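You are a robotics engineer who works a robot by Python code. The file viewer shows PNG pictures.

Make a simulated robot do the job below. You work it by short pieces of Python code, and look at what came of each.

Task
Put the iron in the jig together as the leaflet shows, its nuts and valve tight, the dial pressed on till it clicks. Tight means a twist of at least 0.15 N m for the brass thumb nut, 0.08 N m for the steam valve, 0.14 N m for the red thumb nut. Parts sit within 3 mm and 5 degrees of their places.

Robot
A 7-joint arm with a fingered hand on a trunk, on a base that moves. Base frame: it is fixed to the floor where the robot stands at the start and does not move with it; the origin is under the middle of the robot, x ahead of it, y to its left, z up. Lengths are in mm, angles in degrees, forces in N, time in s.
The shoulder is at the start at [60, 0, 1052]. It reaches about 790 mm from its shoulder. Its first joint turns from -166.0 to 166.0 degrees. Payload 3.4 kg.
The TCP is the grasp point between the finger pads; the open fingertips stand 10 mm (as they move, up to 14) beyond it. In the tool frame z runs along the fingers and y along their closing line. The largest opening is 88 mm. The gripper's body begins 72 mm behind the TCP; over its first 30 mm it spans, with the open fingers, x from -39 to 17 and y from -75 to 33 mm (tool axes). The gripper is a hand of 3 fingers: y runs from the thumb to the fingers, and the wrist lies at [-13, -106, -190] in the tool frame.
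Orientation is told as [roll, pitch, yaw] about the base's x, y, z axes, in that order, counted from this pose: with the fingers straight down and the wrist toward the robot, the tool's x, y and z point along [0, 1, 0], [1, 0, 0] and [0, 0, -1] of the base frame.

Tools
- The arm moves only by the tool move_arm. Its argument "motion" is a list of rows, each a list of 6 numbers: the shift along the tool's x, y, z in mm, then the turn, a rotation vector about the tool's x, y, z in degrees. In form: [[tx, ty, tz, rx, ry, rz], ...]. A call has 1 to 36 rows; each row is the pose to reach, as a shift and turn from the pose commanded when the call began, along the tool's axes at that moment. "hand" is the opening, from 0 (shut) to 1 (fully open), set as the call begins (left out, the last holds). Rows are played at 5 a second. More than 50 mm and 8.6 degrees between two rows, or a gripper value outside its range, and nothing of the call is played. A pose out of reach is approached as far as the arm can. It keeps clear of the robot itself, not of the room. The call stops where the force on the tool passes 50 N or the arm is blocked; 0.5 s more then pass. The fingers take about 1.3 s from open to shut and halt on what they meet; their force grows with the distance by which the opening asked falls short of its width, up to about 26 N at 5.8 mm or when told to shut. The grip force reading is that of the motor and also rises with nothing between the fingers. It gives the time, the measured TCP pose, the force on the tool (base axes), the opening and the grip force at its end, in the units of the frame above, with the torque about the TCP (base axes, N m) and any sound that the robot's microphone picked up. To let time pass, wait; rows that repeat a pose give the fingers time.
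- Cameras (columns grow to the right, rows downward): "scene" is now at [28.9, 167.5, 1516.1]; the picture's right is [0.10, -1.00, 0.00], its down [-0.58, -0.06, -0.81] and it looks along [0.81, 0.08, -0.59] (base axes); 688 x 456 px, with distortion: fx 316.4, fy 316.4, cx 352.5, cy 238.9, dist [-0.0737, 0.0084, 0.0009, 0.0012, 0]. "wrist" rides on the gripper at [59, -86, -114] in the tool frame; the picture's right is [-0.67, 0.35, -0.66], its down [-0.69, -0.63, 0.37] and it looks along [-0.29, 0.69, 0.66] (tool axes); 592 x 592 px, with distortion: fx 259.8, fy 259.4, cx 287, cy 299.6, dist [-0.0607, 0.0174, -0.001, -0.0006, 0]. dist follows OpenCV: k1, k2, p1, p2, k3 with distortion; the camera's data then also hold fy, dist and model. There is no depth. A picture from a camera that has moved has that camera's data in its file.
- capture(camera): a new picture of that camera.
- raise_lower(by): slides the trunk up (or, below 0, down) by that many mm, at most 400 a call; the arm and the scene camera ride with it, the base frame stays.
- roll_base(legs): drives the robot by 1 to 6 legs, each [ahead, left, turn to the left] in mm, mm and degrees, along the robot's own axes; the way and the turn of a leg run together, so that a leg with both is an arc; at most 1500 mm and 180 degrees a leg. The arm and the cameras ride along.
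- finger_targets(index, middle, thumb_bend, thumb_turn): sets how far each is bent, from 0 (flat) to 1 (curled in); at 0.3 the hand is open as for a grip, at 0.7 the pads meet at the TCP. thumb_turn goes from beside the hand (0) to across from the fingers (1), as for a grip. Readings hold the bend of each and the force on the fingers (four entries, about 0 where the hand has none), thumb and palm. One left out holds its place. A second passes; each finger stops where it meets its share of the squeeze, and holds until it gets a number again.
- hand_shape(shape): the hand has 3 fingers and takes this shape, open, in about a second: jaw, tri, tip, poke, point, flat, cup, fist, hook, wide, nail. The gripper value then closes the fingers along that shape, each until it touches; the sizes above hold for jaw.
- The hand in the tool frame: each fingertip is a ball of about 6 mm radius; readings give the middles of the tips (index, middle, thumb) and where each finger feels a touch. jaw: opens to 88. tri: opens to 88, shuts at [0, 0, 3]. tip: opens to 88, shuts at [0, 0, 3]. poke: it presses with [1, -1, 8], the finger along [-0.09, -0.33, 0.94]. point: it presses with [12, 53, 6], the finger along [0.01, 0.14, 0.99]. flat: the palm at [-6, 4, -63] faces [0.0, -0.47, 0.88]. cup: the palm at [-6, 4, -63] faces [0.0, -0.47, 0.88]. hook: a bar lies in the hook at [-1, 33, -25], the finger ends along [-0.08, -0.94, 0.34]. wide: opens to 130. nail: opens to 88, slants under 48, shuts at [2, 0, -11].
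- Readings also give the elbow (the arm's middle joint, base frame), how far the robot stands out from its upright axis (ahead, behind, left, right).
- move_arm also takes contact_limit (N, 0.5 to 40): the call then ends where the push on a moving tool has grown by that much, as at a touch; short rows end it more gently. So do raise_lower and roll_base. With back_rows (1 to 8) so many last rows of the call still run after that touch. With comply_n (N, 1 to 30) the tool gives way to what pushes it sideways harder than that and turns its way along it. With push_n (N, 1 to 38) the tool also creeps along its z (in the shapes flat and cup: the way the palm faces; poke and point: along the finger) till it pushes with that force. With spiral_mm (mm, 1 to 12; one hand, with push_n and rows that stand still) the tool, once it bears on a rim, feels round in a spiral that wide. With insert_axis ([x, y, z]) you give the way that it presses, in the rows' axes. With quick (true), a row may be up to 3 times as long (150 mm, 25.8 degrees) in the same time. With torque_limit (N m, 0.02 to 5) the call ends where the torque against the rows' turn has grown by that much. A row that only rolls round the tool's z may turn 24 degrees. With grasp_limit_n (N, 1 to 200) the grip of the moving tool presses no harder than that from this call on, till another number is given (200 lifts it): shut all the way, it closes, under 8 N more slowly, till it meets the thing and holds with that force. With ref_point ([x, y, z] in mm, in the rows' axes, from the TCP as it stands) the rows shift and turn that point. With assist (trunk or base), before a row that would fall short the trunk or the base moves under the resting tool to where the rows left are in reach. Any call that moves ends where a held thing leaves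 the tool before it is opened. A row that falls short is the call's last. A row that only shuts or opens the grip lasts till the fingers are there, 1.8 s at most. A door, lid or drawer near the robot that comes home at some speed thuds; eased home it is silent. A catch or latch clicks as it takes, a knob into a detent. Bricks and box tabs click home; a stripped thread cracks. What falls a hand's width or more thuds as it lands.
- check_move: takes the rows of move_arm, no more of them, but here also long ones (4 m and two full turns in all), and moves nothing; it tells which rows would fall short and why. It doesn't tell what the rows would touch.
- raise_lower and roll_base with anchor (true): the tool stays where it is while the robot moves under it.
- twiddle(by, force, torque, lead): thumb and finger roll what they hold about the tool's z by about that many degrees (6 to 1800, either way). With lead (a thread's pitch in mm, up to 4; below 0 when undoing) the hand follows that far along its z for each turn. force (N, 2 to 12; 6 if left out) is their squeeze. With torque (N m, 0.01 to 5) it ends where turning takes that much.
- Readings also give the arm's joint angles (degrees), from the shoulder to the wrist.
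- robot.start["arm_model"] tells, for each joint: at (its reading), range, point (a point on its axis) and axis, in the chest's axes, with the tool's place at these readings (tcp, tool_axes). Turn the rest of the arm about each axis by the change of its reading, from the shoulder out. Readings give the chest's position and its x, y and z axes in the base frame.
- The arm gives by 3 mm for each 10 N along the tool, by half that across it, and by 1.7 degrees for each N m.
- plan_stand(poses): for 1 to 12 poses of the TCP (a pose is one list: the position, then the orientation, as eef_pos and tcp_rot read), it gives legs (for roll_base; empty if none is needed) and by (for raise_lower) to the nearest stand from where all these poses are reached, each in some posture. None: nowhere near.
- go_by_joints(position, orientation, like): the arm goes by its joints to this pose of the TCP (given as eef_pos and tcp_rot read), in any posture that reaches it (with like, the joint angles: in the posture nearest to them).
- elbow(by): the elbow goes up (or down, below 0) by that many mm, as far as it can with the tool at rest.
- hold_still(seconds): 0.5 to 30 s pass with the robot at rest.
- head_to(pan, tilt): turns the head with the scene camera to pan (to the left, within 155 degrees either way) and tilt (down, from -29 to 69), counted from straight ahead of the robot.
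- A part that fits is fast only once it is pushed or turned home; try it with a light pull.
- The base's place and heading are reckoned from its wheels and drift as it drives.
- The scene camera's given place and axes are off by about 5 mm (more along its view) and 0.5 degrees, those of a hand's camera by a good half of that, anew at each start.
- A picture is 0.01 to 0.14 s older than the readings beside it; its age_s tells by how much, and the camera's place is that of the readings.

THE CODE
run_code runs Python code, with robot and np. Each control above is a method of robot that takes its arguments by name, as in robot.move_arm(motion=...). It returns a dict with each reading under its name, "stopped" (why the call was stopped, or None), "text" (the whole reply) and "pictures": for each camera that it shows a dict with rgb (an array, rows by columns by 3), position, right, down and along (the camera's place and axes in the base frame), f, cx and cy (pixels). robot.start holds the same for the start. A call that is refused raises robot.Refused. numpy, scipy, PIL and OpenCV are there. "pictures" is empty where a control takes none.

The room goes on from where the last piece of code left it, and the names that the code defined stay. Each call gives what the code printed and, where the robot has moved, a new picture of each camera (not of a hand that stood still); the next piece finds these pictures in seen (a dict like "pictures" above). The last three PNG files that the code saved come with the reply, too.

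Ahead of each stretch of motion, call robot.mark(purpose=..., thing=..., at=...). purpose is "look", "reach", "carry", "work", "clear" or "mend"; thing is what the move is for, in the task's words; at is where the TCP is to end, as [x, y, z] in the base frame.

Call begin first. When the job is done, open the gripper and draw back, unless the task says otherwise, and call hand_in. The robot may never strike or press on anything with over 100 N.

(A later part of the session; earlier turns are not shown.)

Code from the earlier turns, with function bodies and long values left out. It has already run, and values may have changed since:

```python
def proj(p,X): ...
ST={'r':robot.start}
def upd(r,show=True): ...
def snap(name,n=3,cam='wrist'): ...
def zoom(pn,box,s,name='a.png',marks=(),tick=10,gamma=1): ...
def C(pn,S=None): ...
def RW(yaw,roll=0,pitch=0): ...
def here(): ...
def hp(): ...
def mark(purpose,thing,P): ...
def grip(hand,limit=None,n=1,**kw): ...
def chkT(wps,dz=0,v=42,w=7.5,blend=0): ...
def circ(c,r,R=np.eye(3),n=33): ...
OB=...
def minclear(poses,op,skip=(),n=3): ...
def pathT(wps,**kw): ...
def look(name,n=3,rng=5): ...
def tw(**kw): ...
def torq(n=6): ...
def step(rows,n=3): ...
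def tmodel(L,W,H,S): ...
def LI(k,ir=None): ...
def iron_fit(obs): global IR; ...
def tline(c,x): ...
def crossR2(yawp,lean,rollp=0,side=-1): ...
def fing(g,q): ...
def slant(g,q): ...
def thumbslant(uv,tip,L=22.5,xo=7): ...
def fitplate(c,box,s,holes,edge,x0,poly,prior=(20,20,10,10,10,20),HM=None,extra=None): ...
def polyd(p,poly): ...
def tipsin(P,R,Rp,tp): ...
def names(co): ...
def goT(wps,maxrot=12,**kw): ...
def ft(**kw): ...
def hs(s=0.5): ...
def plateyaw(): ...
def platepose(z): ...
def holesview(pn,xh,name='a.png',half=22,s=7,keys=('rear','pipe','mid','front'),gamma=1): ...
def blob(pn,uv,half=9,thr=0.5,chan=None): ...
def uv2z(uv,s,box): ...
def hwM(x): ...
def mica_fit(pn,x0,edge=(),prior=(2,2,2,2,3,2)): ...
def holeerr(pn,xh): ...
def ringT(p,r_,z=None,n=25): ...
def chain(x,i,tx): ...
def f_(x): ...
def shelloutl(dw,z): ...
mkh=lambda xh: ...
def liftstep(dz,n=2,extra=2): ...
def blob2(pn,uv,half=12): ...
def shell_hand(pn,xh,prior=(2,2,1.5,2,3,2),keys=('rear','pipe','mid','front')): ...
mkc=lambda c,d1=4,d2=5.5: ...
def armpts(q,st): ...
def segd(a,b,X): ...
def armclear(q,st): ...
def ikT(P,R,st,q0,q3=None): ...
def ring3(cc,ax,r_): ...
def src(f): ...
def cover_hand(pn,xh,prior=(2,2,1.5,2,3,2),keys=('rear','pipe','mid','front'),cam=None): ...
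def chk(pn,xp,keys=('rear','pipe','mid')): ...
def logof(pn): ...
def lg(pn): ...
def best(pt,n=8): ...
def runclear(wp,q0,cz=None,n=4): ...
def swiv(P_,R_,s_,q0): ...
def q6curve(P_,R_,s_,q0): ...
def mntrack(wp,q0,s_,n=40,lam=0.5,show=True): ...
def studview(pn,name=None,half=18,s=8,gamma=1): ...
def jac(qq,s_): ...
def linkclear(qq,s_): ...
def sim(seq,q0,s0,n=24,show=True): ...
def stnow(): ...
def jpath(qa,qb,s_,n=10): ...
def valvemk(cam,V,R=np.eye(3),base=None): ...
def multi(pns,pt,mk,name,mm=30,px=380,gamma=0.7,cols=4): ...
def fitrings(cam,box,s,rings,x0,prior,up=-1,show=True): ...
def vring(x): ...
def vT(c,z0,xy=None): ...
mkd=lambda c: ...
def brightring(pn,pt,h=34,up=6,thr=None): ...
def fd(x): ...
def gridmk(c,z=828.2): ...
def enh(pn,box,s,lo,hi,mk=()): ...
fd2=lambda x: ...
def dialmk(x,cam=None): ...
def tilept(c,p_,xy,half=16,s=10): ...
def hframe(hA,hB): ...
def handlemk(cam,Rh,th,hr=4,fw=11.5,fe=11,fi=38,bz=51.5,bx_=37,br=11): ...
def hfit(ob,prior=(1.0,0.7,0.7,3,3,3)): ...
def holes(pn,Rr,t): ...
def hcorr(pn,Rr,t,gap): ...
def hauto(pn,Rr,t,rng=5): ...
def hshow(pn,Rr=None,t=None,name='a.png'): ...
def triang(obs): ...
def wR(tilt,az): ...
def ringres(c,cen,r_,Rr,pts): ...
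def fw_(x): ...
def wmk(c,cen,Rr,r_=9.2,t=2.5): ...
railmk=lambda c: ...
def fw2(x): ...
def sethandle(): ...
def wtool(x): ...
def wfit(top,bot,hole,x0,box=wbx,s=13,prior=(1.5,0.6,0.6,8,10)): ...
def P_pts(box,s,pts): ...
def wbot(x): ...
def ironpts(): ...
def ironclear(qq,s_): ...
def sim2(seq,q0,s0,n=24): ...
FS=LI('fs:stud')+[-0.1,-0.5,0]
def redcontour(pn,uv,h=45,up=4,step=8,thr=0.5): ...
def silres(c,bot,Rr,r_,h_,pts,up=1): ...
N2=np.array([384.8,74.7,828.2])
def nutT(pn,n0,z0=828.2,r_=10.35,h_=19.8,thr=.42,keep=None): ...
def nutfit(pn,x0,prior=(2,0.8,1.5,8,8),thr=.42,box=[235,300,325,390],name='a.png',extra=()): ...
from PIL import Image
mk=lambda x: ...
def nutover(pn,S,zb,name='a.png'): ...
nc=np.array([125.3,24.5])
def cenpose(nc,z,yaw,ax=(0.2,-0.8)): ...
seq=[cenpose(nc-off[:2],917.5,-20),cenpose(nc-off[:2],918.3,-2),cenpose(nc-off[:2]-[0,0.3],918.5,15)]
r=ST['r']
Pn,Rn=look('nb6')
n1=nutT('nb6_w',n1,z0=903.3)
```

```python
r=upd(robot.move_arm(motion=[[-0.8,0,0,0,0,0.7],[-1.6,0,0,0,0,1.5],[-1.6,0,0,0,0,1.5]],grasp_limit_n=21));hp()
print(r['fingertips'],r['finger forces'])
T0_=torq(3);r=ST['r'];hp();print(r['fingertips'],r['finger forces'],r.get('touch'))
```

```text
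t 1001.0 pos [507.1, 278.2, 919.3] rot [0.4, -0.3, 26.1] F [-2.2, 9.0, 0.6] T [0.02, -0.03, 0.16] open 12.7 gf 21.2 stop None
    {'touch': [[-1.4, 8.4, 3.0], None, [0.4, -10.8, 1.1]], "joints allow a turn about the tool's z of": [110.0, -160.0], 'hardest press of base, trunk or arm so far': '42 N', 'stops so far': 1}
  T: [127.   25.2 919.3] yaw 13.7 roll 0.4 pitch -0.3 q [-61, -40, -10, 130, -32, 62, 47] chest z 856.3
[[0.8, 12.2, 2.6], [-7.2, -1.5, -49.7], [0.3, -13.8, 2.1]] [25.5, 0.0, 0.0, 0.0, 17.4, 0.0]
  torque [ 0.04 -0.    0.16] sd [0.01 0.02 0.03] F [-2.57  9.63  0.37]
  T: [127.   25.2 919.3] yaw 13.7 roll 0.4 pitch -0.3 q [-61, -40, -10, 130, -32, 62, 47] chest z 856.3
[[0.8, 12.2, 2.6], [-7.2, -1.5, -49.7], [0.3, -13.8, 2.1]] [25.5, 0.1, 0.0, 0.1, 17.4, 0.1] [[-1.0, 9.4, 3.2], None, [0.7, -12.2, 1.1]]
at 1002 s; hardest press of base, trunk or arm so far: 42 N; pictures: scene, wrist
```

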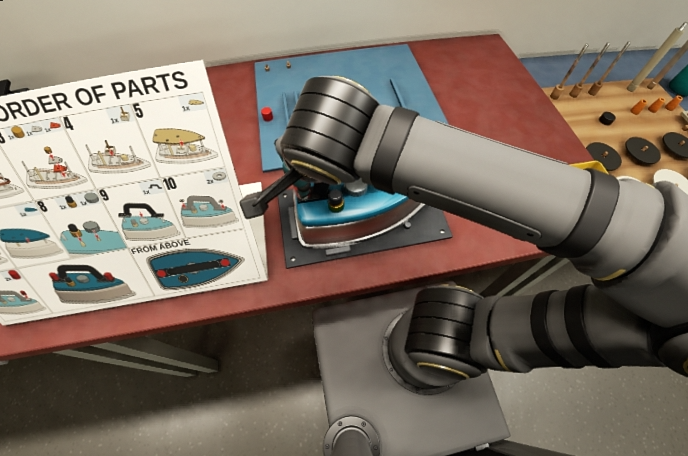

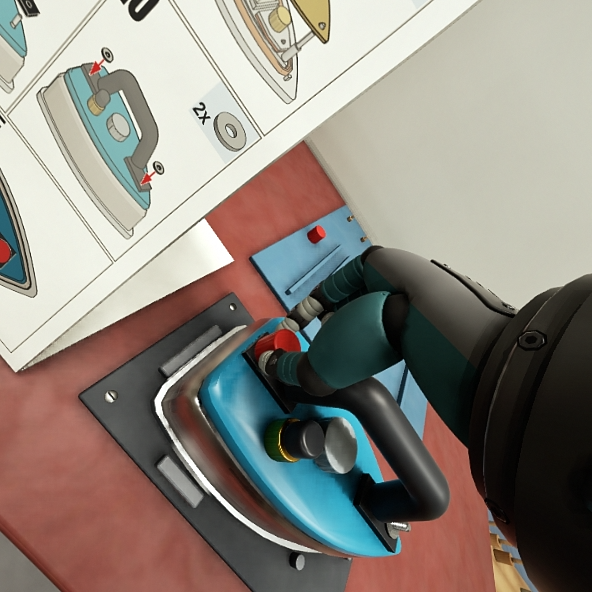

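```python
r=upd(robot.move_arm(motion=[[0,0,0,0,0,0.6],[0,0,0,0,0,1.2],[0,0,0,0,0,1.2]],ref_point=[-2.3,-1,0]));hp()
T1_=torq(5);r=ST['r'];hp();print(r['fingertips'],r['finger forces'],r.get('touch'))
```

```text
t 1002.7 pos [507.3, 278.2, 919.1] rot [0.3, -0.3, 25.1] F [-2.4, 10.2, -0.3] T [0.07, -0.03, 0.16] open 12.8 gf 20.9 stop None
    {'touch': [[-0.6, 9.2, 3.2], None, [0.4, -11.1, 1.1]], "joints allow a turn about the tool's z of": [110.0, -170.0], 'hardest press of base, trunk or arm so far': '42 N', 'stops so far': 1}
  T: [127.1  25.2 919.1] yaw 12.7 roll 0.3 pitch -0.3 q [-61, -39, -10, 130, -32, 62, 48] chest z 856.4
  torque [ 0.06 -0.03  0.14] sd [0.02 0.02 0.02] F [-2.34  9.9  -0.22]
  T: [127.1  25.1 919.1] yaw 12.6 roll 0.3 pitch -0.2 q [-61, -40, -10, 130, -32, 62, 48] chest z 856.3
[[0.8, 12.2, 2.6], [-7.2, -1.5, -49.7], [0.7, -13.7, 1.6]] [25.9, 0.0, 0.0, 0.0, 17.5, 0.1] [[-0.3, 9.0, 2.9], None, [0.1, -11.2, 1.0]]
at 1004 s; hardest press of base, trunk or arm so far: 42 N; pictures: scene, wrist
```

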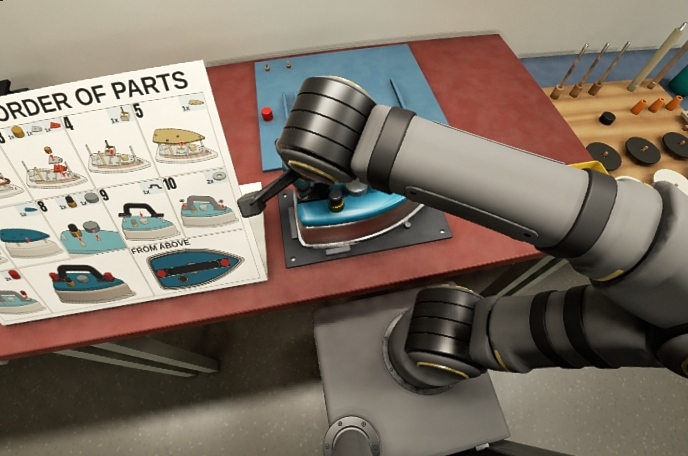

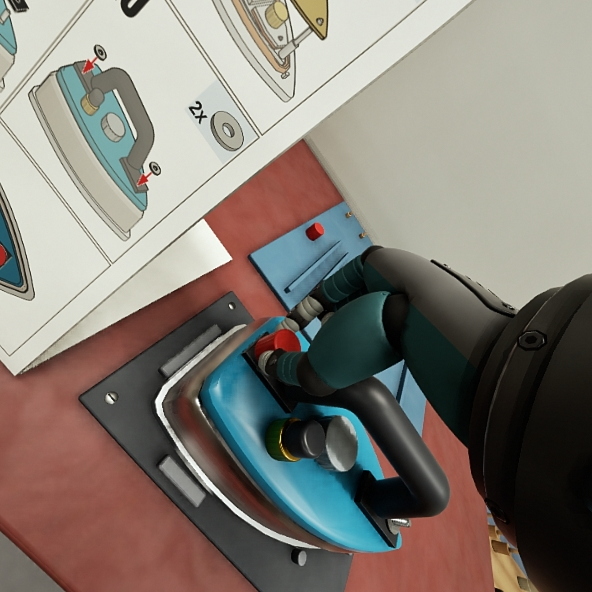

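```python
snap('nb7',5)
r=upd(robot.move_arm(motion=[[0,0,0,0,0,1.2*k] for k in range(1,7)],ref_point=[-2.3,-1,0],torque_limit=0.1));hp()
T1_=torq(4);r=ST['r'];hp();print(r['fingertips'],r['finger forces'],r.get('touch'))
snap('nb8',5)
o=Image.new('RGB',(1400,700))
o.paste(zoom('nb7_w',[245,315,305,375],11.66,None,[],gamma=.7),(0,0));o.paste(zoom('nb8_w',[245,315,305,375],11.66,None,[],gamma=.7),(700,0));o.save('c.png')
```

```text
t 1005.9 pos [507.9, 277.7, 919.7] rot [0.4, -0.1, 17.9] F [-2.5, 11.4, -0.2] T [0.05, -0.04, 0.17] open 12.7 gf 21.1 stop None
    {'touch': [[-0.2, 9.1, 2.7], None, [-0.2, -11.0, 1.3]], "joints allow a turn about the tool's z of": [110.0, -170.0], 'hardest press of base, trunk or arm so far': '42 N', 'stops so far': 1}
  T: [127.6  24.6 919.7] yaw 5.5 roll 0.4 pitch -0.1 q [-57, -37, -6, 129, -33, 64, 55] chest z 856.3
  torque [ 0.05 -0.03  0.17] sd [0.03 0.01 0.01] F [-1.58 10.75  0.5 ]
  T: [127.7  24.5 919.7] yaw 5.3 roll 0.2 pitch -0.1 q [-57, -37, -6, 129, -33, 64, 55] chest z 856.3
[[0.8, 12.2, 2.6], [-7.2, -1.5, -49.7], [-0.2, -13.6, 1.9]] [25.7, 0.1, 0.0, 0.0, 17.9, 0.0] [[0.5, 8.8, 2.7], None, [-0.4, -10.6, 1.6]]
Traceback (most recent call last):
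  File "code468", line 6, in <module>
    o.paste(zoom('nb7_w',[245,315,305,375],11.66,None,[],gamma=.7),(0,0));o.paste(zoom('nb8_w',[245,315,305,375],11.66,None,[],gamma=.7),(700,0));o.save('c.png')
            ~~~~^^^^^^^^^^^^^^^^^^^^^^^^^^^^^^^^^^^^^^^^^^^^^^^^^^
  File "code17", line 15, in zoom
    im=Image.fromarray(a).crop(box);im=im.resize((im.width*s,im.height*s),Image.BICUBIC);d=ImageDraw.Draw(im)
                                       ~~~~~~~~~^^^^^^^^^^^^^^^^^^^^^^^^^^^^^^^^^^^^^^^^
TypeError: 'float' object cannot be interpreted as an integer
at 1007 s; hardest press of base, trunk or arm so far: 42 N; pictures: scene, wrist
```

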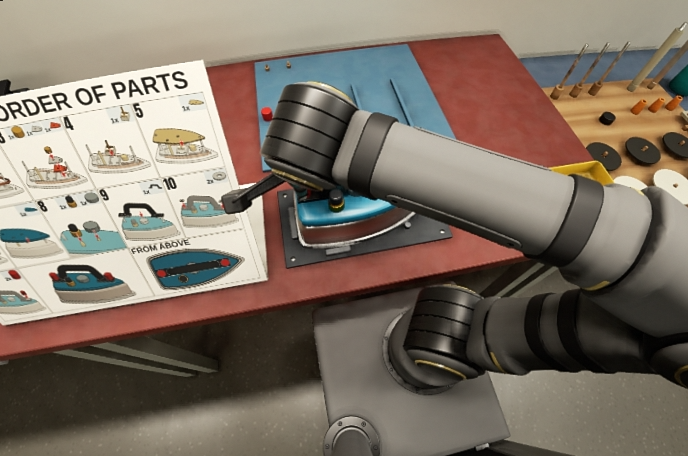

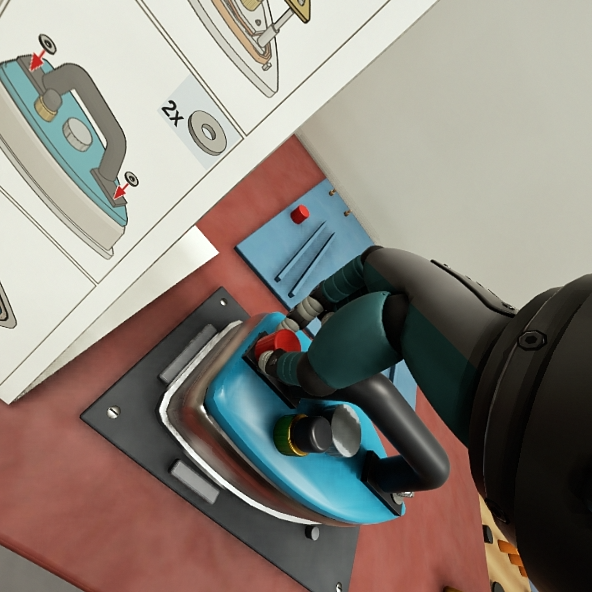

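```python
r=upd(robot.move_arm(motion=[[0,0,0,0,0,1.5*k] for k in range(1,8)],ref_point=[-2.3,-1,0],torque_limit=0.1));hp()
T1_=torq(5);r=ST['r'];hp();print(r['fingertips'],r['finger forces'],r.get('touch'))
Pn,Rn=look('nb9',5)
o=Image.new('RGB',(1800,600))
for i,k in enumerate(('nb7_w','nb8_w','nb9_w')): o.paste(zoom(k,[245,315,305,375],10,None,[],gamma=.7),(600*i,0))
o.save('c.png')
```

```text
t 1009.0 pos [508.4, 277.6, 919.7] rot [0.4, -0.3, 7.3] F [-3.5, 7.0, 0.4] T [0.01, -0.12, 0.17] open 11.5 gf 21.3 stop None
    {'touch': [[0.6, 8.7, 4.3], None, [-1.4, -10.7, 0.8]], "joints allow a turn about the tool's z of": [100.0, -180.0], 'hardest press of base, trunk or arm so far': '42 N', 'stops so far': 1}
  T: [128.1  24.4 919.7] yaw -5.1 roll 0.4 pitch -0.3 q [-53, -34, -1, 127, -34, 68, 66] chest z 856.3
  torque [-0.02 -0.11  0.1 ] sd [0.03 0.02 0.01] F [-2.68  5.02  0.98]
  T: [126.5  23.3 919. ] yaw -5.3 roll 0.3 pitch -0.4 q [-53, -34, 0, 127, -34, 68, 66] chest z 856.3
[[2.2, 7.7, 2.7], [-7.2, -1.5, -49.7], [-0.1, -13.6, 2.0]] [30.0, 0.1, 0.0, 0.1, 17.5, 0.0] [[0.8, 8.8, 4.7], None, [0.3, -11.0, 0.7]]
  cam says [126.71  24.62 918.81] [ 0.38 -0.36 -5.19] ['pAB', 'pBC', 'pCD', 'pDA', 'mAB', 'mCD', 'mDA']
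at 1011 s; hardest press of base, trunk or arm so far: 42 N; pictures: scene, wrist, c.png
```

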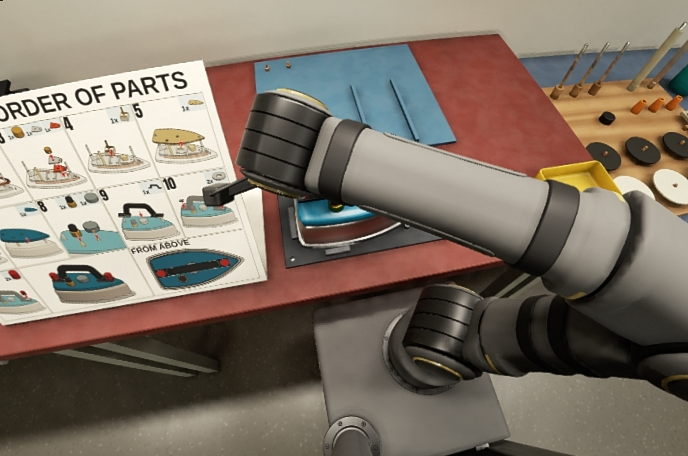

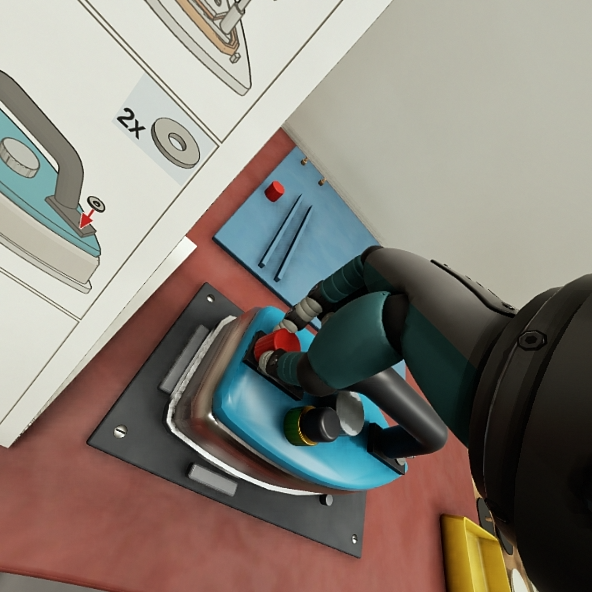

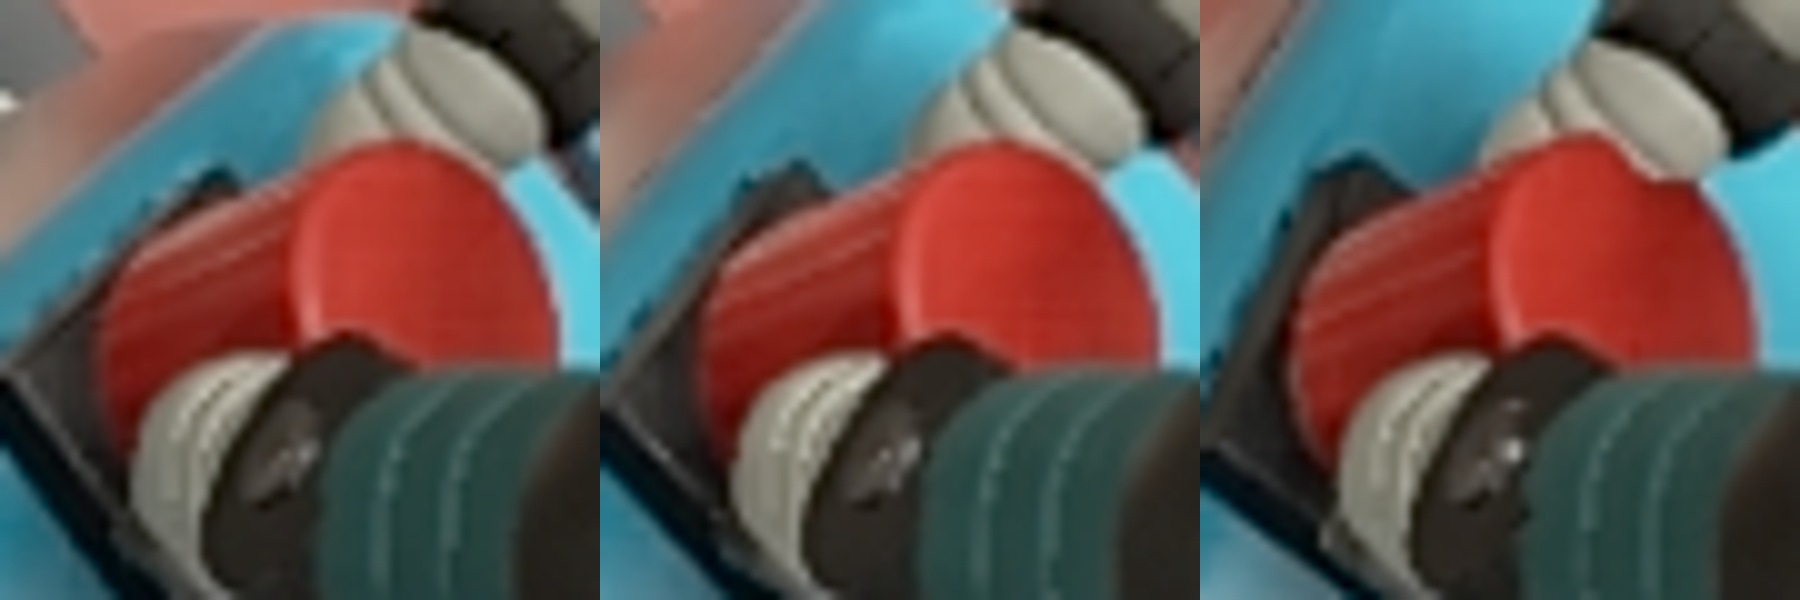

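```python
mark('clear','red thumb nut',here()[0]+[0,0,25])
r=grip(0.38,limit=200,n=1)
Tb=torq(6);hp()
Pn,Rn=look('nc0')
n1=nutT('nc0_w',n1,z0=903.3)
print('nut axis in tool',(Rn.T@(n1-Pn)).round(2))
nutover('nc0_w',n1,903.3)
studview('nc0_w','b.png');
```

```text
t 1013.0 pos [507.0, 275.3, 918.9] rot [0.2, -0.7, 7.5] F [0.6, 0.6, 0.4] T [0.0, 0.03, 0.01] open 34.5 gf 0.0 stop None
    {'mean force': [-0.57, 1.27, 0.19], "joints allow a turn about the tool's z of": [100.0, -180.0], 'hardest press of base, trunk or arm so far': '42 N', 'stops so far': 1}
  tips [[-0.7, 21.8, 3.6], [-6.7, -2.9, -39.6], [-0.2, -23.7, 2.3]] ff [0.0, 0.1, 0.0, 0.0, 0.1, 0.0]
  torque [ 0.   -0.01 -0.02] sd [0.01 0.03 0.01] F [-0.3   0.27  0.32]
  T: [126.3  22.5 918.9] yaw -4.9 roll 0.2 pitch -0.7 q [-53, -34, 0, 127, -34, 68, 66] chest z 855.4
  cam says [126.43  24.09 918.76] [ 0.28 -0.63 -4.94] ['pAB', 'pBC', 'pCD', 'pDA', 'mAB', 'mCD', 'mDA']
nut [126.03  22.95] med res 0.61
nut axis in tool [-1.24 -0.47 15.45]
at 1015 s; hardest press of base, trunk or arm so far: 42 N; pictures: scene, wrist, a.png, b.png
```

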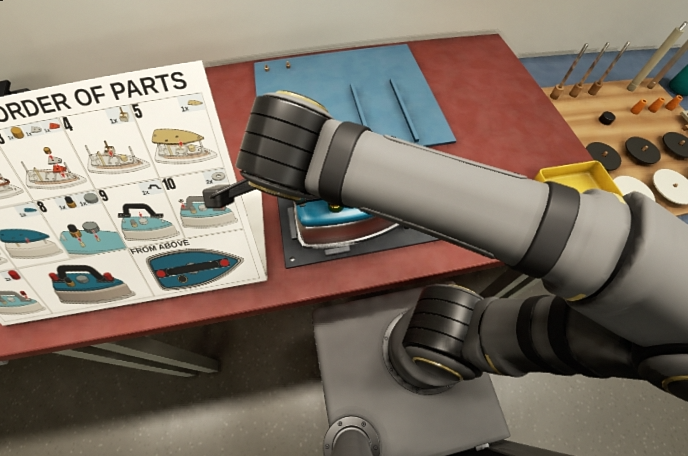

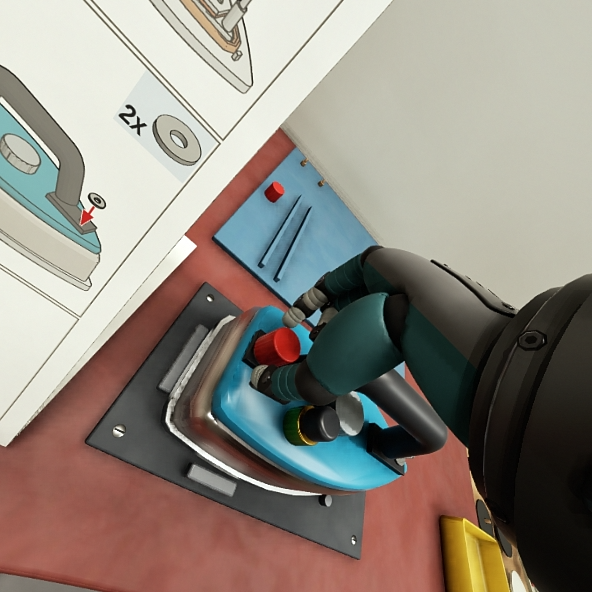

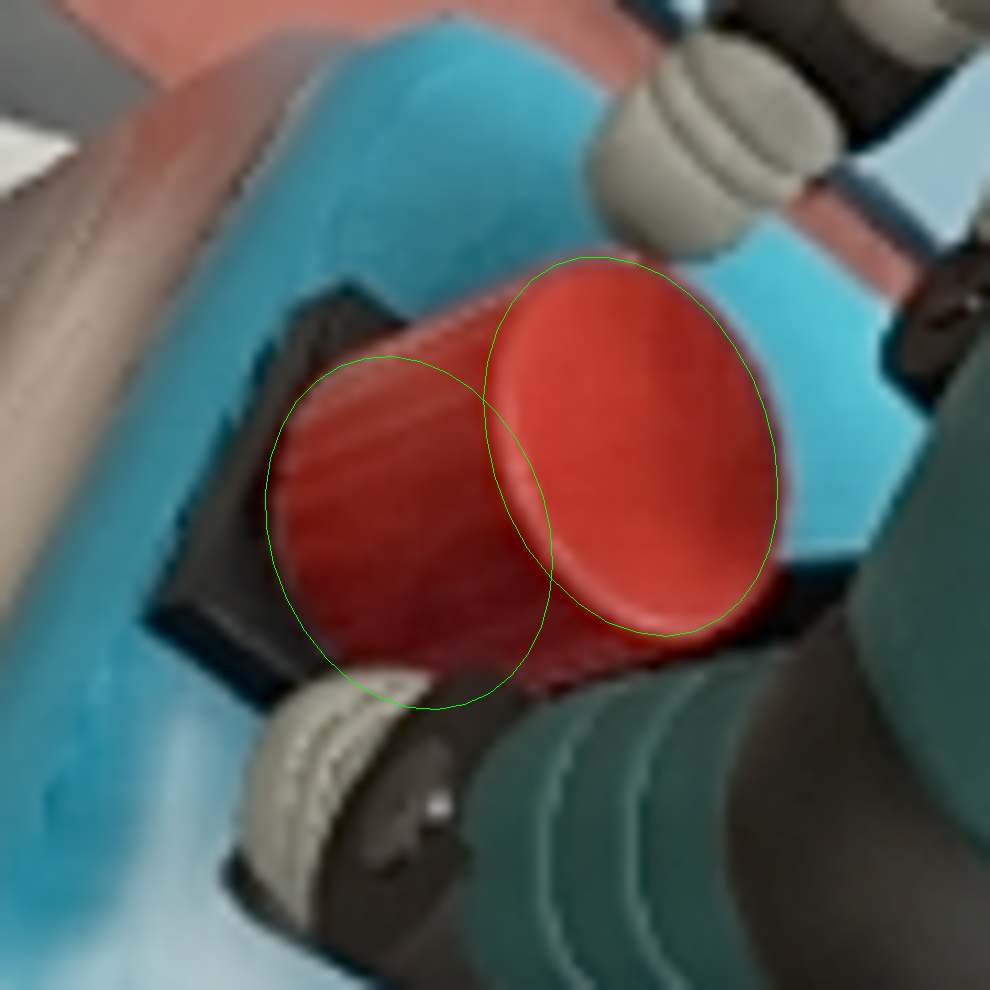

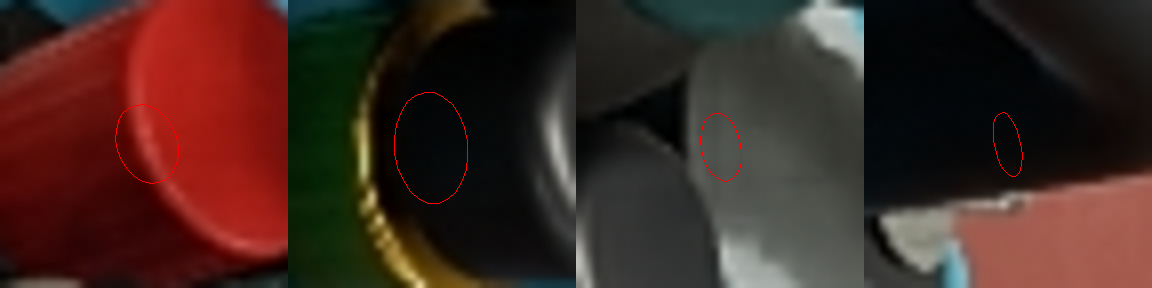

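```python
n2=nutT('nc0_w',N2,z0=828.2);print(N2)
P,R=here()
for yw in (25,30,35,40):
    print('yaw',yw)
    Pg,Rg=cenpose(N2,843.5,yw,ax=(0,-1.4))
    seq=[(P+[0,1,22],RW(-3,0,0)),(np.array([175,24,950.]),RW(12,0,0)),(np.array([280,40,925.]),RW(yw-4,0,0)),(np.r_[Pg[:2]-[8,3],880],RW(yw,0,0)),(np.r_[Pg[:2],868],Rg),(Pg,Rg)]
    qq=sim2(seq,ST['r']['joint angles'],stnow())
    print(chkT(seq))
```

```text
nut [387.47  74.17] med res 0.37
[384.8  74.7 828.2]
yaw 25
[126.  24. 941.] yaw -3 [-163. -133.    0.  855.] q [-54 -34  -2 123 -33  71  61] elbow [-169. -230. 1091.] leaf,table,iron [ 58.  41. 130.] lim 20 err 0.0
[175.  24. 950.] yaw 12 [-163. -133.    0.  855.] q [-59 -30 -16 118 -30  61  39] elbow [-146. -228. 1097.] leaf,table,iron [ 58.  41. 130.] lim 24 err 0.0
[280.  40. 925.] yaw 21 [-163. -133.    0.  855.] q [-67 -10 -39 104 -13  47  11] elbow [ -89. -159. 1117.] leaf,table,iron [  9.  41. 108.] lim 30 err 0.0
[378.  72. 880.] yaw 25 [-163. -133.    0.  855.] q [-54  20 -42  85  25  44 -19] elbow [ -16.  -55. 1091.] leaf,table,iron [15. 41. 95.] lim 43 err 0.0
[386.  75. 868.] yaw 25 [-163. -133.    0.  855.] q [-52  23 -40  84  27  43 -20] elbow [  -8.  -49. 1086.] leaf,table,iron [62. 41. 88.] lim 62 err 0.0
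[386.  75. 844.] yaw 25 [-163. -133.    0.  855.] q [-52  23 -39  87  29  39 -22] elbow [  -6.  -47. 1084.] leaf,table,iron [62. 41. 75.] lim 60 err 0.0
every row is in reach
yaw 30
[126.  24. 941.] yaw -3 [-163. -133.    0.  855.] q [-54 -34  -2 123 -33  71  61] elbow [-169. -230. 1091.] leaf,table,iron [ 58.  41. 130.] lim 20 err 0.0
[175.  24. 950.] yaw 12 [-163. -133.    0.  855.] q [-59 -30 -16 118 -30  61  39] elbow [-146. -228. 1097.] leaf,table,iron [ 58.  41. 130.] lim 24 err 0.0
[280.  40. 925.] yaw 26 [-163. -133.    0.  855.] q [-71 -10 -44 104  -9  47   3] elbow [ -87. -162. 1116.] leaf,table,iron [ 17.  41. 108.] lim 30 err 0.0
[378.  72. 880.] yaw 30 [-163. -133.    0.  855.] q [-55  22 -46  84  33  47 -29] elbow [ -14.  -49. 1088.] leaf,table,iron [22. 41. 95.] lim 44 err 0.0
[386.  75. 868.] yaw 30 [-163. -133.    0.  855.] q [-54  24 -45  83  35  46 -30] elbow [  -6.  -44. 1083.] leaf,table,iron [65. 41. 87.] lim 63 err 0.0
[386.  75. 844.] yaw 30 [-163. -133.    0.  855.] q [-53  25 -43  87  37  42 -33] elbow [  -4.  -42. 1081.] leaf,table,iron [66. 41. 75.] lim 60 err 0.0
every row is in reach
yaw 35
[126.  24. 941.] yaw -3 [-163. -133.    0.  855.] q [-54 -34  -2 123 -33  71  61] elbow [-169. -230. 1091.] leaf,table,iron [ 58.  41. 130.] lim 20 err 0.0
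[175.  24. 950.] yaw 12 [-163. -133.    0.  855.] q [-59 -30 -16 118 -30  61  39] elbow [-146. -228. 1097.] leaf,table,iron [ 58.  41. 130.] lim 24 err 0.0
[280.  40. 925.] yaw 31 [-163. -133.    0.  855.] q [-75 -11 -49 103  -5  47  -5] elbow [ -84. -166. 1116.] leaf,table,iron [ 24.  41. 109.] lim 30 err 0.0
[378.  73. 880.] yaw 35 [-163. -133.    0.  855.] q [-57  24 -51  83  41  50 -39] elbow [ -11.  -42. 1084.] leaf,table,iron [29. 41. 93.] lim 44 err 0.0
[386.  76. 868.] yaw 35 [-163. -133.    0.  855.] q [-55  27 -49  82  43  49 -40] elbow [  -3.  -37. 1079.] leaf,table,iron [68. 41. 84.] lim 64 err 0.0
[386.  76. 844.] yaw 35 [-163. -133.    0.  855.] q [-55  27 -48  86  45  46 -43] elbow [  -0.  -35. 1077.] leaf,table,iron [68. 41. 73.] lim 61 err 0.0
every row is in reach
yaw 40
[126.  24. 941.] yaw -3 [-163. -133.    0.  855.] q [-54 -34  -2 123 -33  71  61] elbow [-169. -230. 1091.] leaf,table,iron [ 58.  41. 130.] lim 20 err 0.0
[175.  24. 950.] yaw 12 [-163. -133.    0.  855.] q [-59 -30 -16 118 -30  61  39] elbow [-146. -228. 1097.] leaf,table,iron [ 58.  41. 130.] lim 24 err 0.0
[280.  40. 925.] yaw 36 [-163. -133.    0.  855.] q [-80 -11 -55 103  -2  47 -12] elbow [ -79. -169. 1115.] leaf,table,iron [ 31.  41. 110.] lim 30 err 0.0
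[378.  73. 880.] yaw 40 [-163. -133.    0.  855.] q [-58  27 -55  82  48  55 -47] elbow [  -6.  -34. 1079.] leaf,table,iron [38. 41. 89.] lim 45 err 0.0
[386.  76. 868.] yaw 40 [-163. -133.    0.  855.] q [-56  29 -54  81  50  54 -48] elbow [   2.  -29. 1073.] leaf,table,iron [69. 41. 79.] lim 60 err 0.0
[386.  76. 844.] yaw 40 [-163. -133.    0.  855.] q [-56  30 -52  84  53  50 -51] elbow [   4.  -27. 1071.] leaf,table,iron [68. 41. 70.] lim 61 err 0.0
every row is in reach
at 1015 s; hardest press of base, trunk or arm so far: 42 N; pictures: scene, wrist
```

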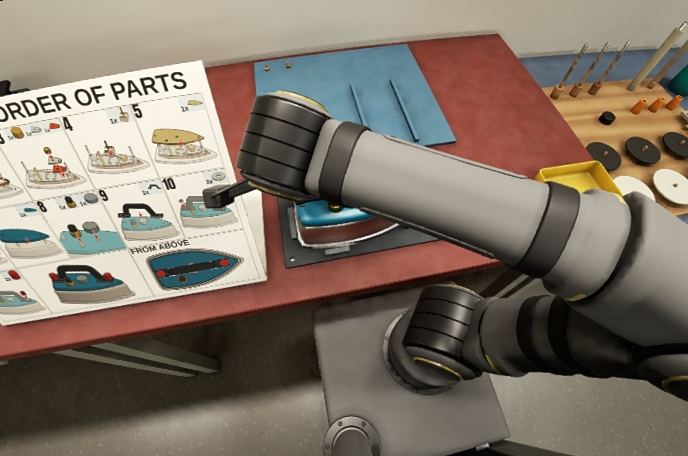

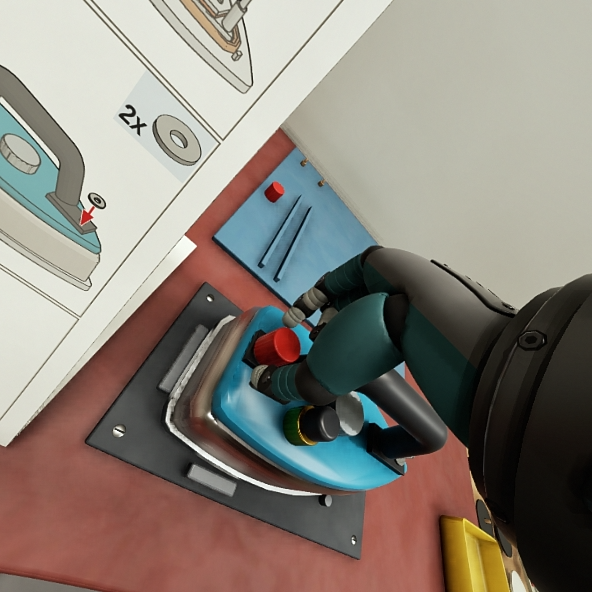

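```python
P,R=here()
Pg,Rg=cenpose(N2,843.5,35,ax=(0,-1.4))
seq=[(P+[0,1,24],RW(-3,0,0)),(np.array([178,20,950.]),RW(15,0,0)),(np.array([288,16,925.]),RW(31,0,0)),(np.r_[Pg[:2]-[12,10],884],RW(35,0,0)),(np.r_[Pg[:2]-[1,1],869],Rg)]
qq=sim2(seq,ST['r']['joint angles'],stnow())
OB['red1']=('c',n1[:2],10.4,923.2)
mc=minclear(pathT(seq,blend=14),33,skip=('rs','rs2'),n=5);print(mc)
if mc[0][1]>3:
    mark('reach','red thumb nut',Pg)
    r=goT(seq,maxrot=42,v=34,blend=14,extra=1)
    print(r['stopped'],r['fingertips'])
    Pn,Rn=look('nc1')
    n2=nutT('nc1_w',N2,z0=828.2);print('nut in tool',(Rn.T@(n2-Pn)).round(2))
    nutover('nc1_w',n2,828.2)
```

```text
[126.  24. 943.] yaw -3 [-163. -133.    0.  855.] q [-54 -34  -2 122 -33  71  61] elbow [-169. -229. 1091.] leaf,table,iron [ 58.  41. 130.] lim 20 err 0.0
[178.  20. 950.] yaw 15 [-163. -133.    0.  855.] q [-61 -31 -18 118 -30  60  35] elbow [-145. -233. 1095.] leaf,table,iron [ 59.  41. 129.] lim 25 err 0.0
[288.  16. 925.] yaw 31 [-163. -133.    0.  855.] q [-79 -13 -56 103  -6  47  -8] elbow [ -81. -177. 1114.] leaf,table,iron [ 42.  41. 110.] lim 29 err 0.0
[374.  66. 884.] yaw 35 [-163. -133.    0.  855.] q [-61  25 -58  84  45  52 -41] elbow [ -16.  -37. 1084.] leaf,table,iron [51. 41. 94.] lim 44 err 0.0
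[385.  75. 869.] yaw 35 [-163. -133.    0.  855.] q [-59  28 -56  83  47  51 -42] elbow [  -5.  -27. 1075.] leaf,table,iron [64. 41. 83.] lim 63 err 0.0
[('red1', 7.6), ('h3', 14.3), ('red2', 15.9), ('handle', 19.0), ('valve', 28.5)]
t 1017.6 pos [752.6, 380.0, 864.5] rot [0.5, 0.6, 46.6] F [0.5, 0.3, -0.3] T [-0.02, -0.01, 0.02] open 35.1 gf 0.0 stop None
    {"joints allow a turn about the tool's z of": [100.0, -70.0], 'hardest press of base, trunk or arm so far': '42 N', 'stops so far': 1}
  T: [388.6  72.1 864.5] yaw 34.2 roll 0.5 pitch 0.6 q [-56, 27, -51, 83, 44, 50, -39] chest z 855.0
None [[-0.7, 21.8, 3.6], [-7.4, -3.9, -39.4], [-0.2, -23.7, 2.3]]
  cam says [387.84  73.29 864.81] [ 0.56  0.68 34.17] ['mAB']
nut [386.67  74.5 ] med res 0.29
nut in tool [ 1.3   0.15 36.63]
at 1018 s; hardest press of base, trunk or arm so far: 42 N; pictures: scene, wrist, a.png
```

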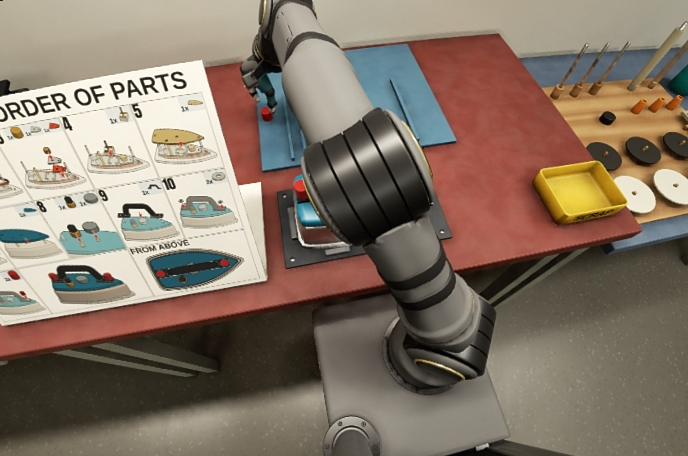

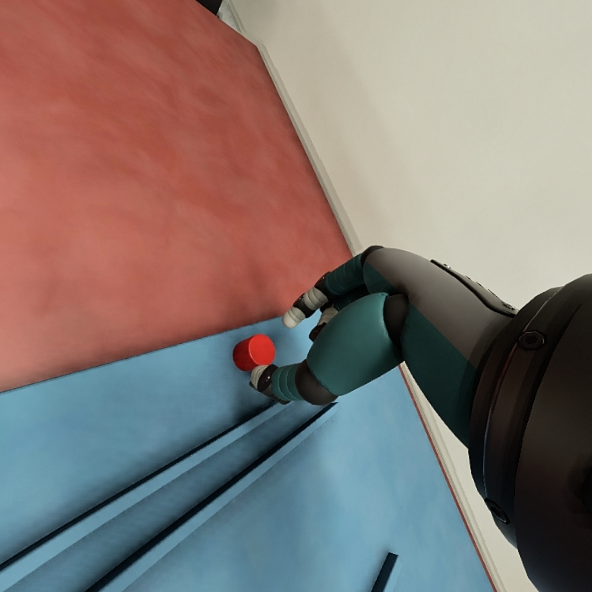

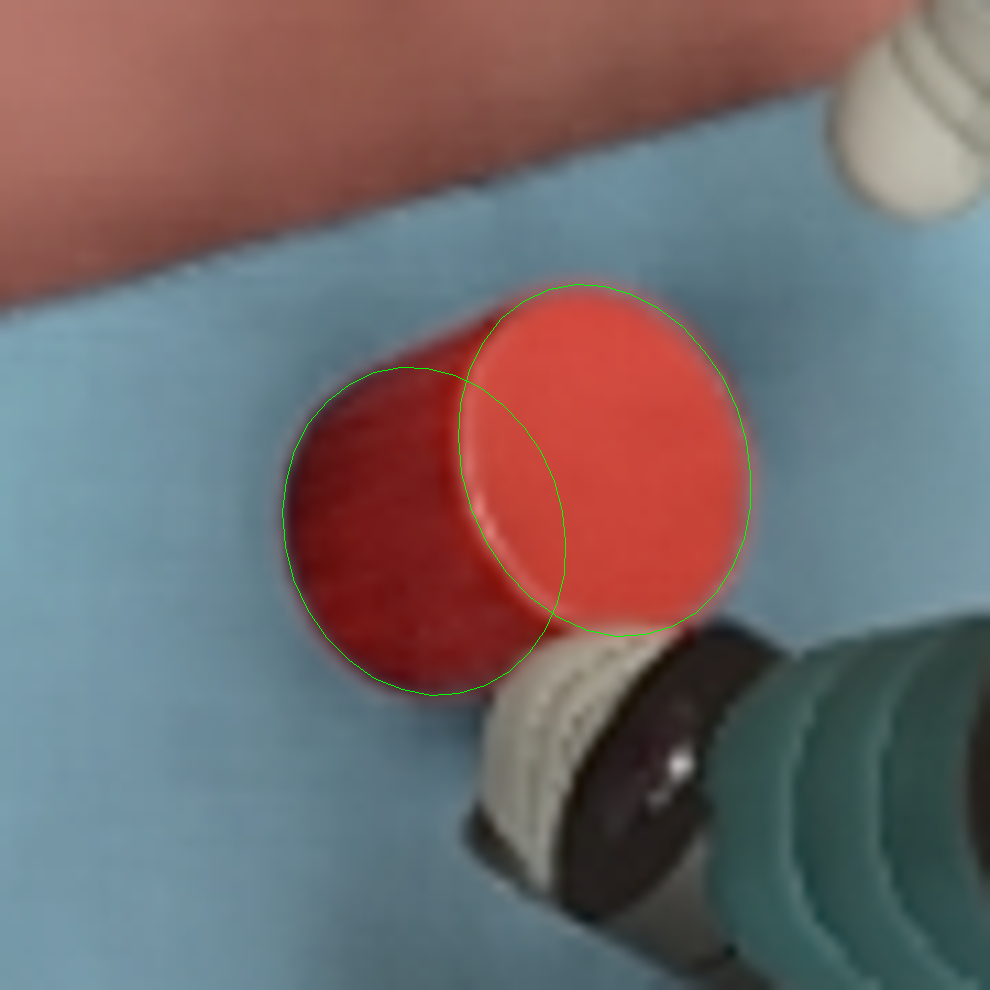

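```python
xq=nutfit('nc1_w',[1.3,0.1,36.6,0,0],prior=(3,3,3,1,1),name='a.png') if False else None
Pg,Rg=cenpose(np.array([386.8,73.3]),843.6,35,ax=(0,-1.4))
r=goT([(Pg+[0,0,12],Rg),(Pg,Rg)],v=9,extra=1,contact_limit=3)
Pn,Rn=look('nc2')
n2=nutT('nc2_w',n2,z0=828.2);print('nut in tool',(Rn.T@(n2-Pn)).round(2))
xq=nutfit('nc2_w',np.r_[Rn.T@(n2-Pn),0,0],prior=(3,3,3,0.7,0.7))
```

```text
t 1019.0 pos [749.8, 380.3, 843.9] rot [0.0, 0.2, 47.2] F [0.1, -0.2, 0.6] T [0.0, 0.01, -0.03] open 35.1 gf 0.0 stop None
    {"joints allow a turn about the tool's z of": [110.0, -70.0], 'hardest press of base, trunk or arm so far': '42 N', 'stops so far': 1}
  T: [385.9  73.  843.9] yaw 34.8 roll 0.0 pitch 0.2 q [-56, 27, -49, 87, 45, 46, -42] chest z 855.0
  cam says [385.98  74.22 844.38] [ 0.04  0.18 34.78] ['mAB']
nut [386.77  74.62] med res 0.38
nut in tool [-0.13  0.93 16.18]
nut in hand [-0.58  1.23 16.64  0.11 -1.6 ] n 92 / 101 sd [0.17 0.24 0.35 0.7  0.58]
at 1019 s; hardest press of base, trunk or arm so far: 42 N; pictures: scene, wrist, a.png
```

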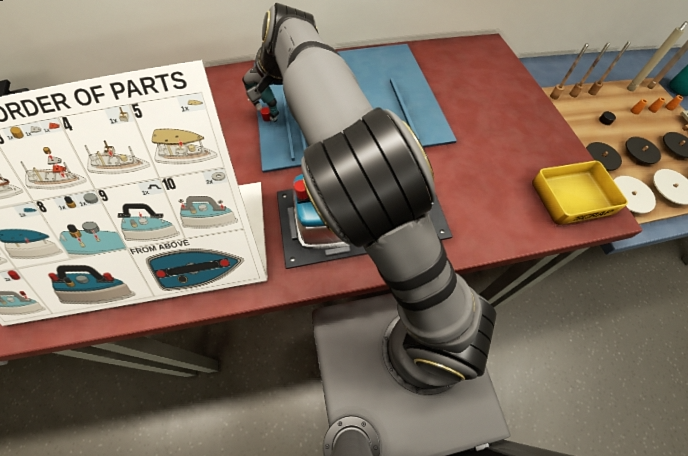

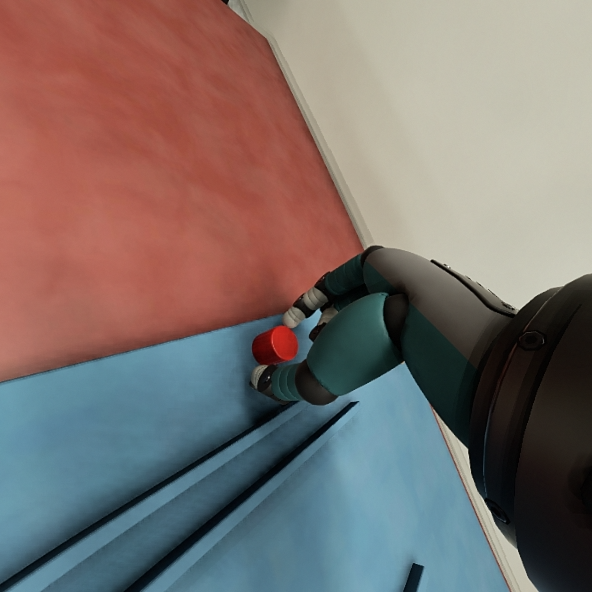

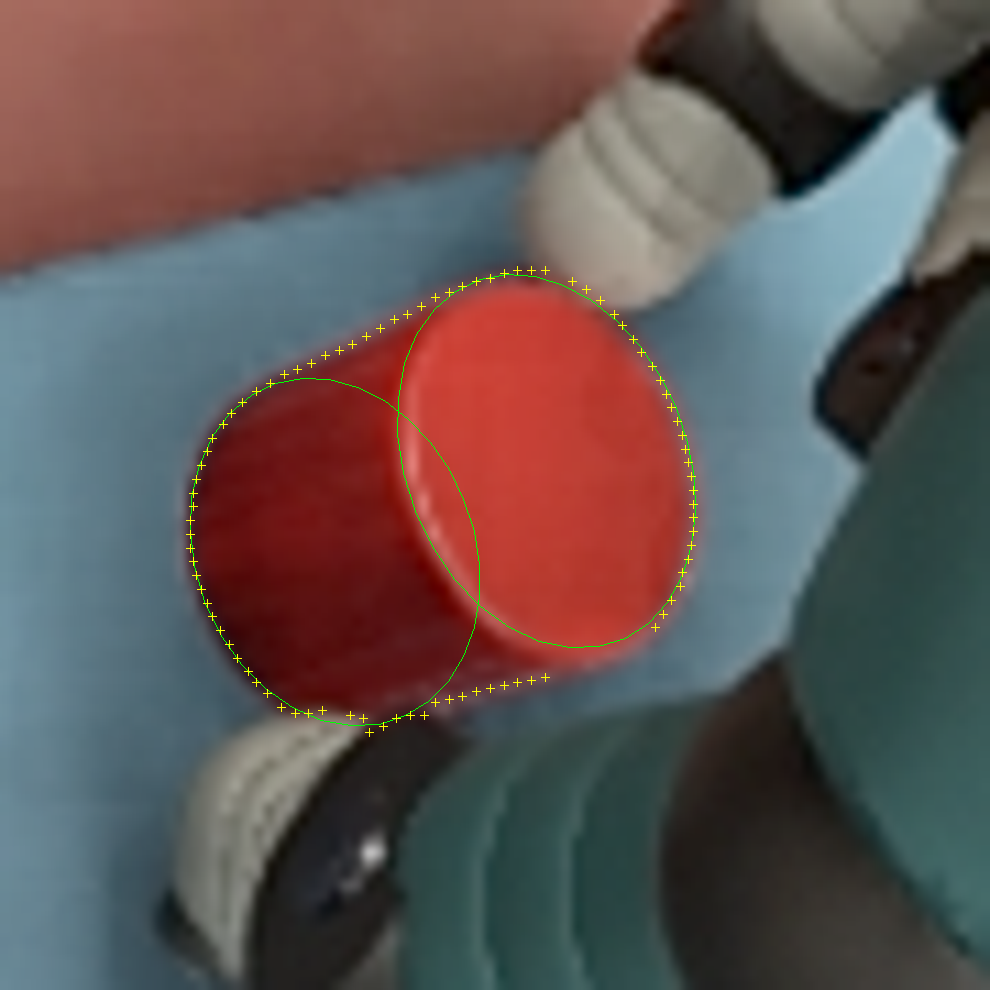

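```python
r=grip(0,limit=8,n=2);print(r.get('touch'))
snap('nc3',3)
xq=nutfit('nc3_w',[-0.5,-1,15.5,0,0])
def fsview(pns,S,name='b.png',half=16,s=14):
    ims=[]
    for pn in pns:
        c=C(pn);uv=proj(c,np.r_[S[:2],910])[0];b=[int(uv[0]-half),int(uv[1]-half),int(uv[0]+half),int(uv[1]+half)]
        mk=[(proj(c,circ(np.r_[S[:2],915.85],3)),(255,0,0),'l'),(proj(c,circ(np.r_[S[:2],903.3],3)),(255,0,0),'l'),(proj(c,circ(np.r_[S[:2],903.3],9)),(0,255,0),'l')]
        ims.append(zoom(pn,b,s,None,mk,gamma=.7));print(pn,b)
    o=Image.new('RGB',(sum(i.width for i in ims),ims[0].height));x=0
    for i in ims: o.paste(i,(x,0));x+=i.width
    o.save(name)
fsview(['nb3_w','nb5_w','nb6_w','nc0_w'],FS)
```

```text
t 1020.9 pos [749.8, 380.3, 843.8] rot [0.0, 0.2, 47.2] F [0.5, 0.4, -0.1] T [-0.03, 0.0, -0.02] open 16.5 gf 8.0 stop None
    {'mean force': [-0.28, -0.07, -0.1], 'touch': [[1.0, 9.2, 2.8], None, [0.5, -11.7, 1.6]], "joints allow a turn about the tool's z of": [110.0, -70.0], 'hardest press of base, trunk or arm so far': '42 N', 'stops so far': 1}
  tips [[0.0, 11.8, 3.4], [-6.8, -2.9, -45.6], [-0.3, -14.2, 2.1]] ff [6.8, 0.0, 0.1, 0.1, 6.8, 0.0]
[[1.0, 9.2, 2.8], None, [0.5, -11.7, 1.6]]
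nut in hand [-0.96  0.31 16.44 -0.5  -2.96] n 69 / 101 sd [0.18 0.28 0.6  2.04 1.07]
nb3_w [382, 486, 414, 518]
nb5_w [381, 508, 413, 540]
nb6_w [383, 509, 415, 541]
nc0_w [389, 434, 421, 466]
at 1021 s; hardest press of base, trunk or arm so far: 42 N; pictures: scene, wrist, a.png, b.png
```

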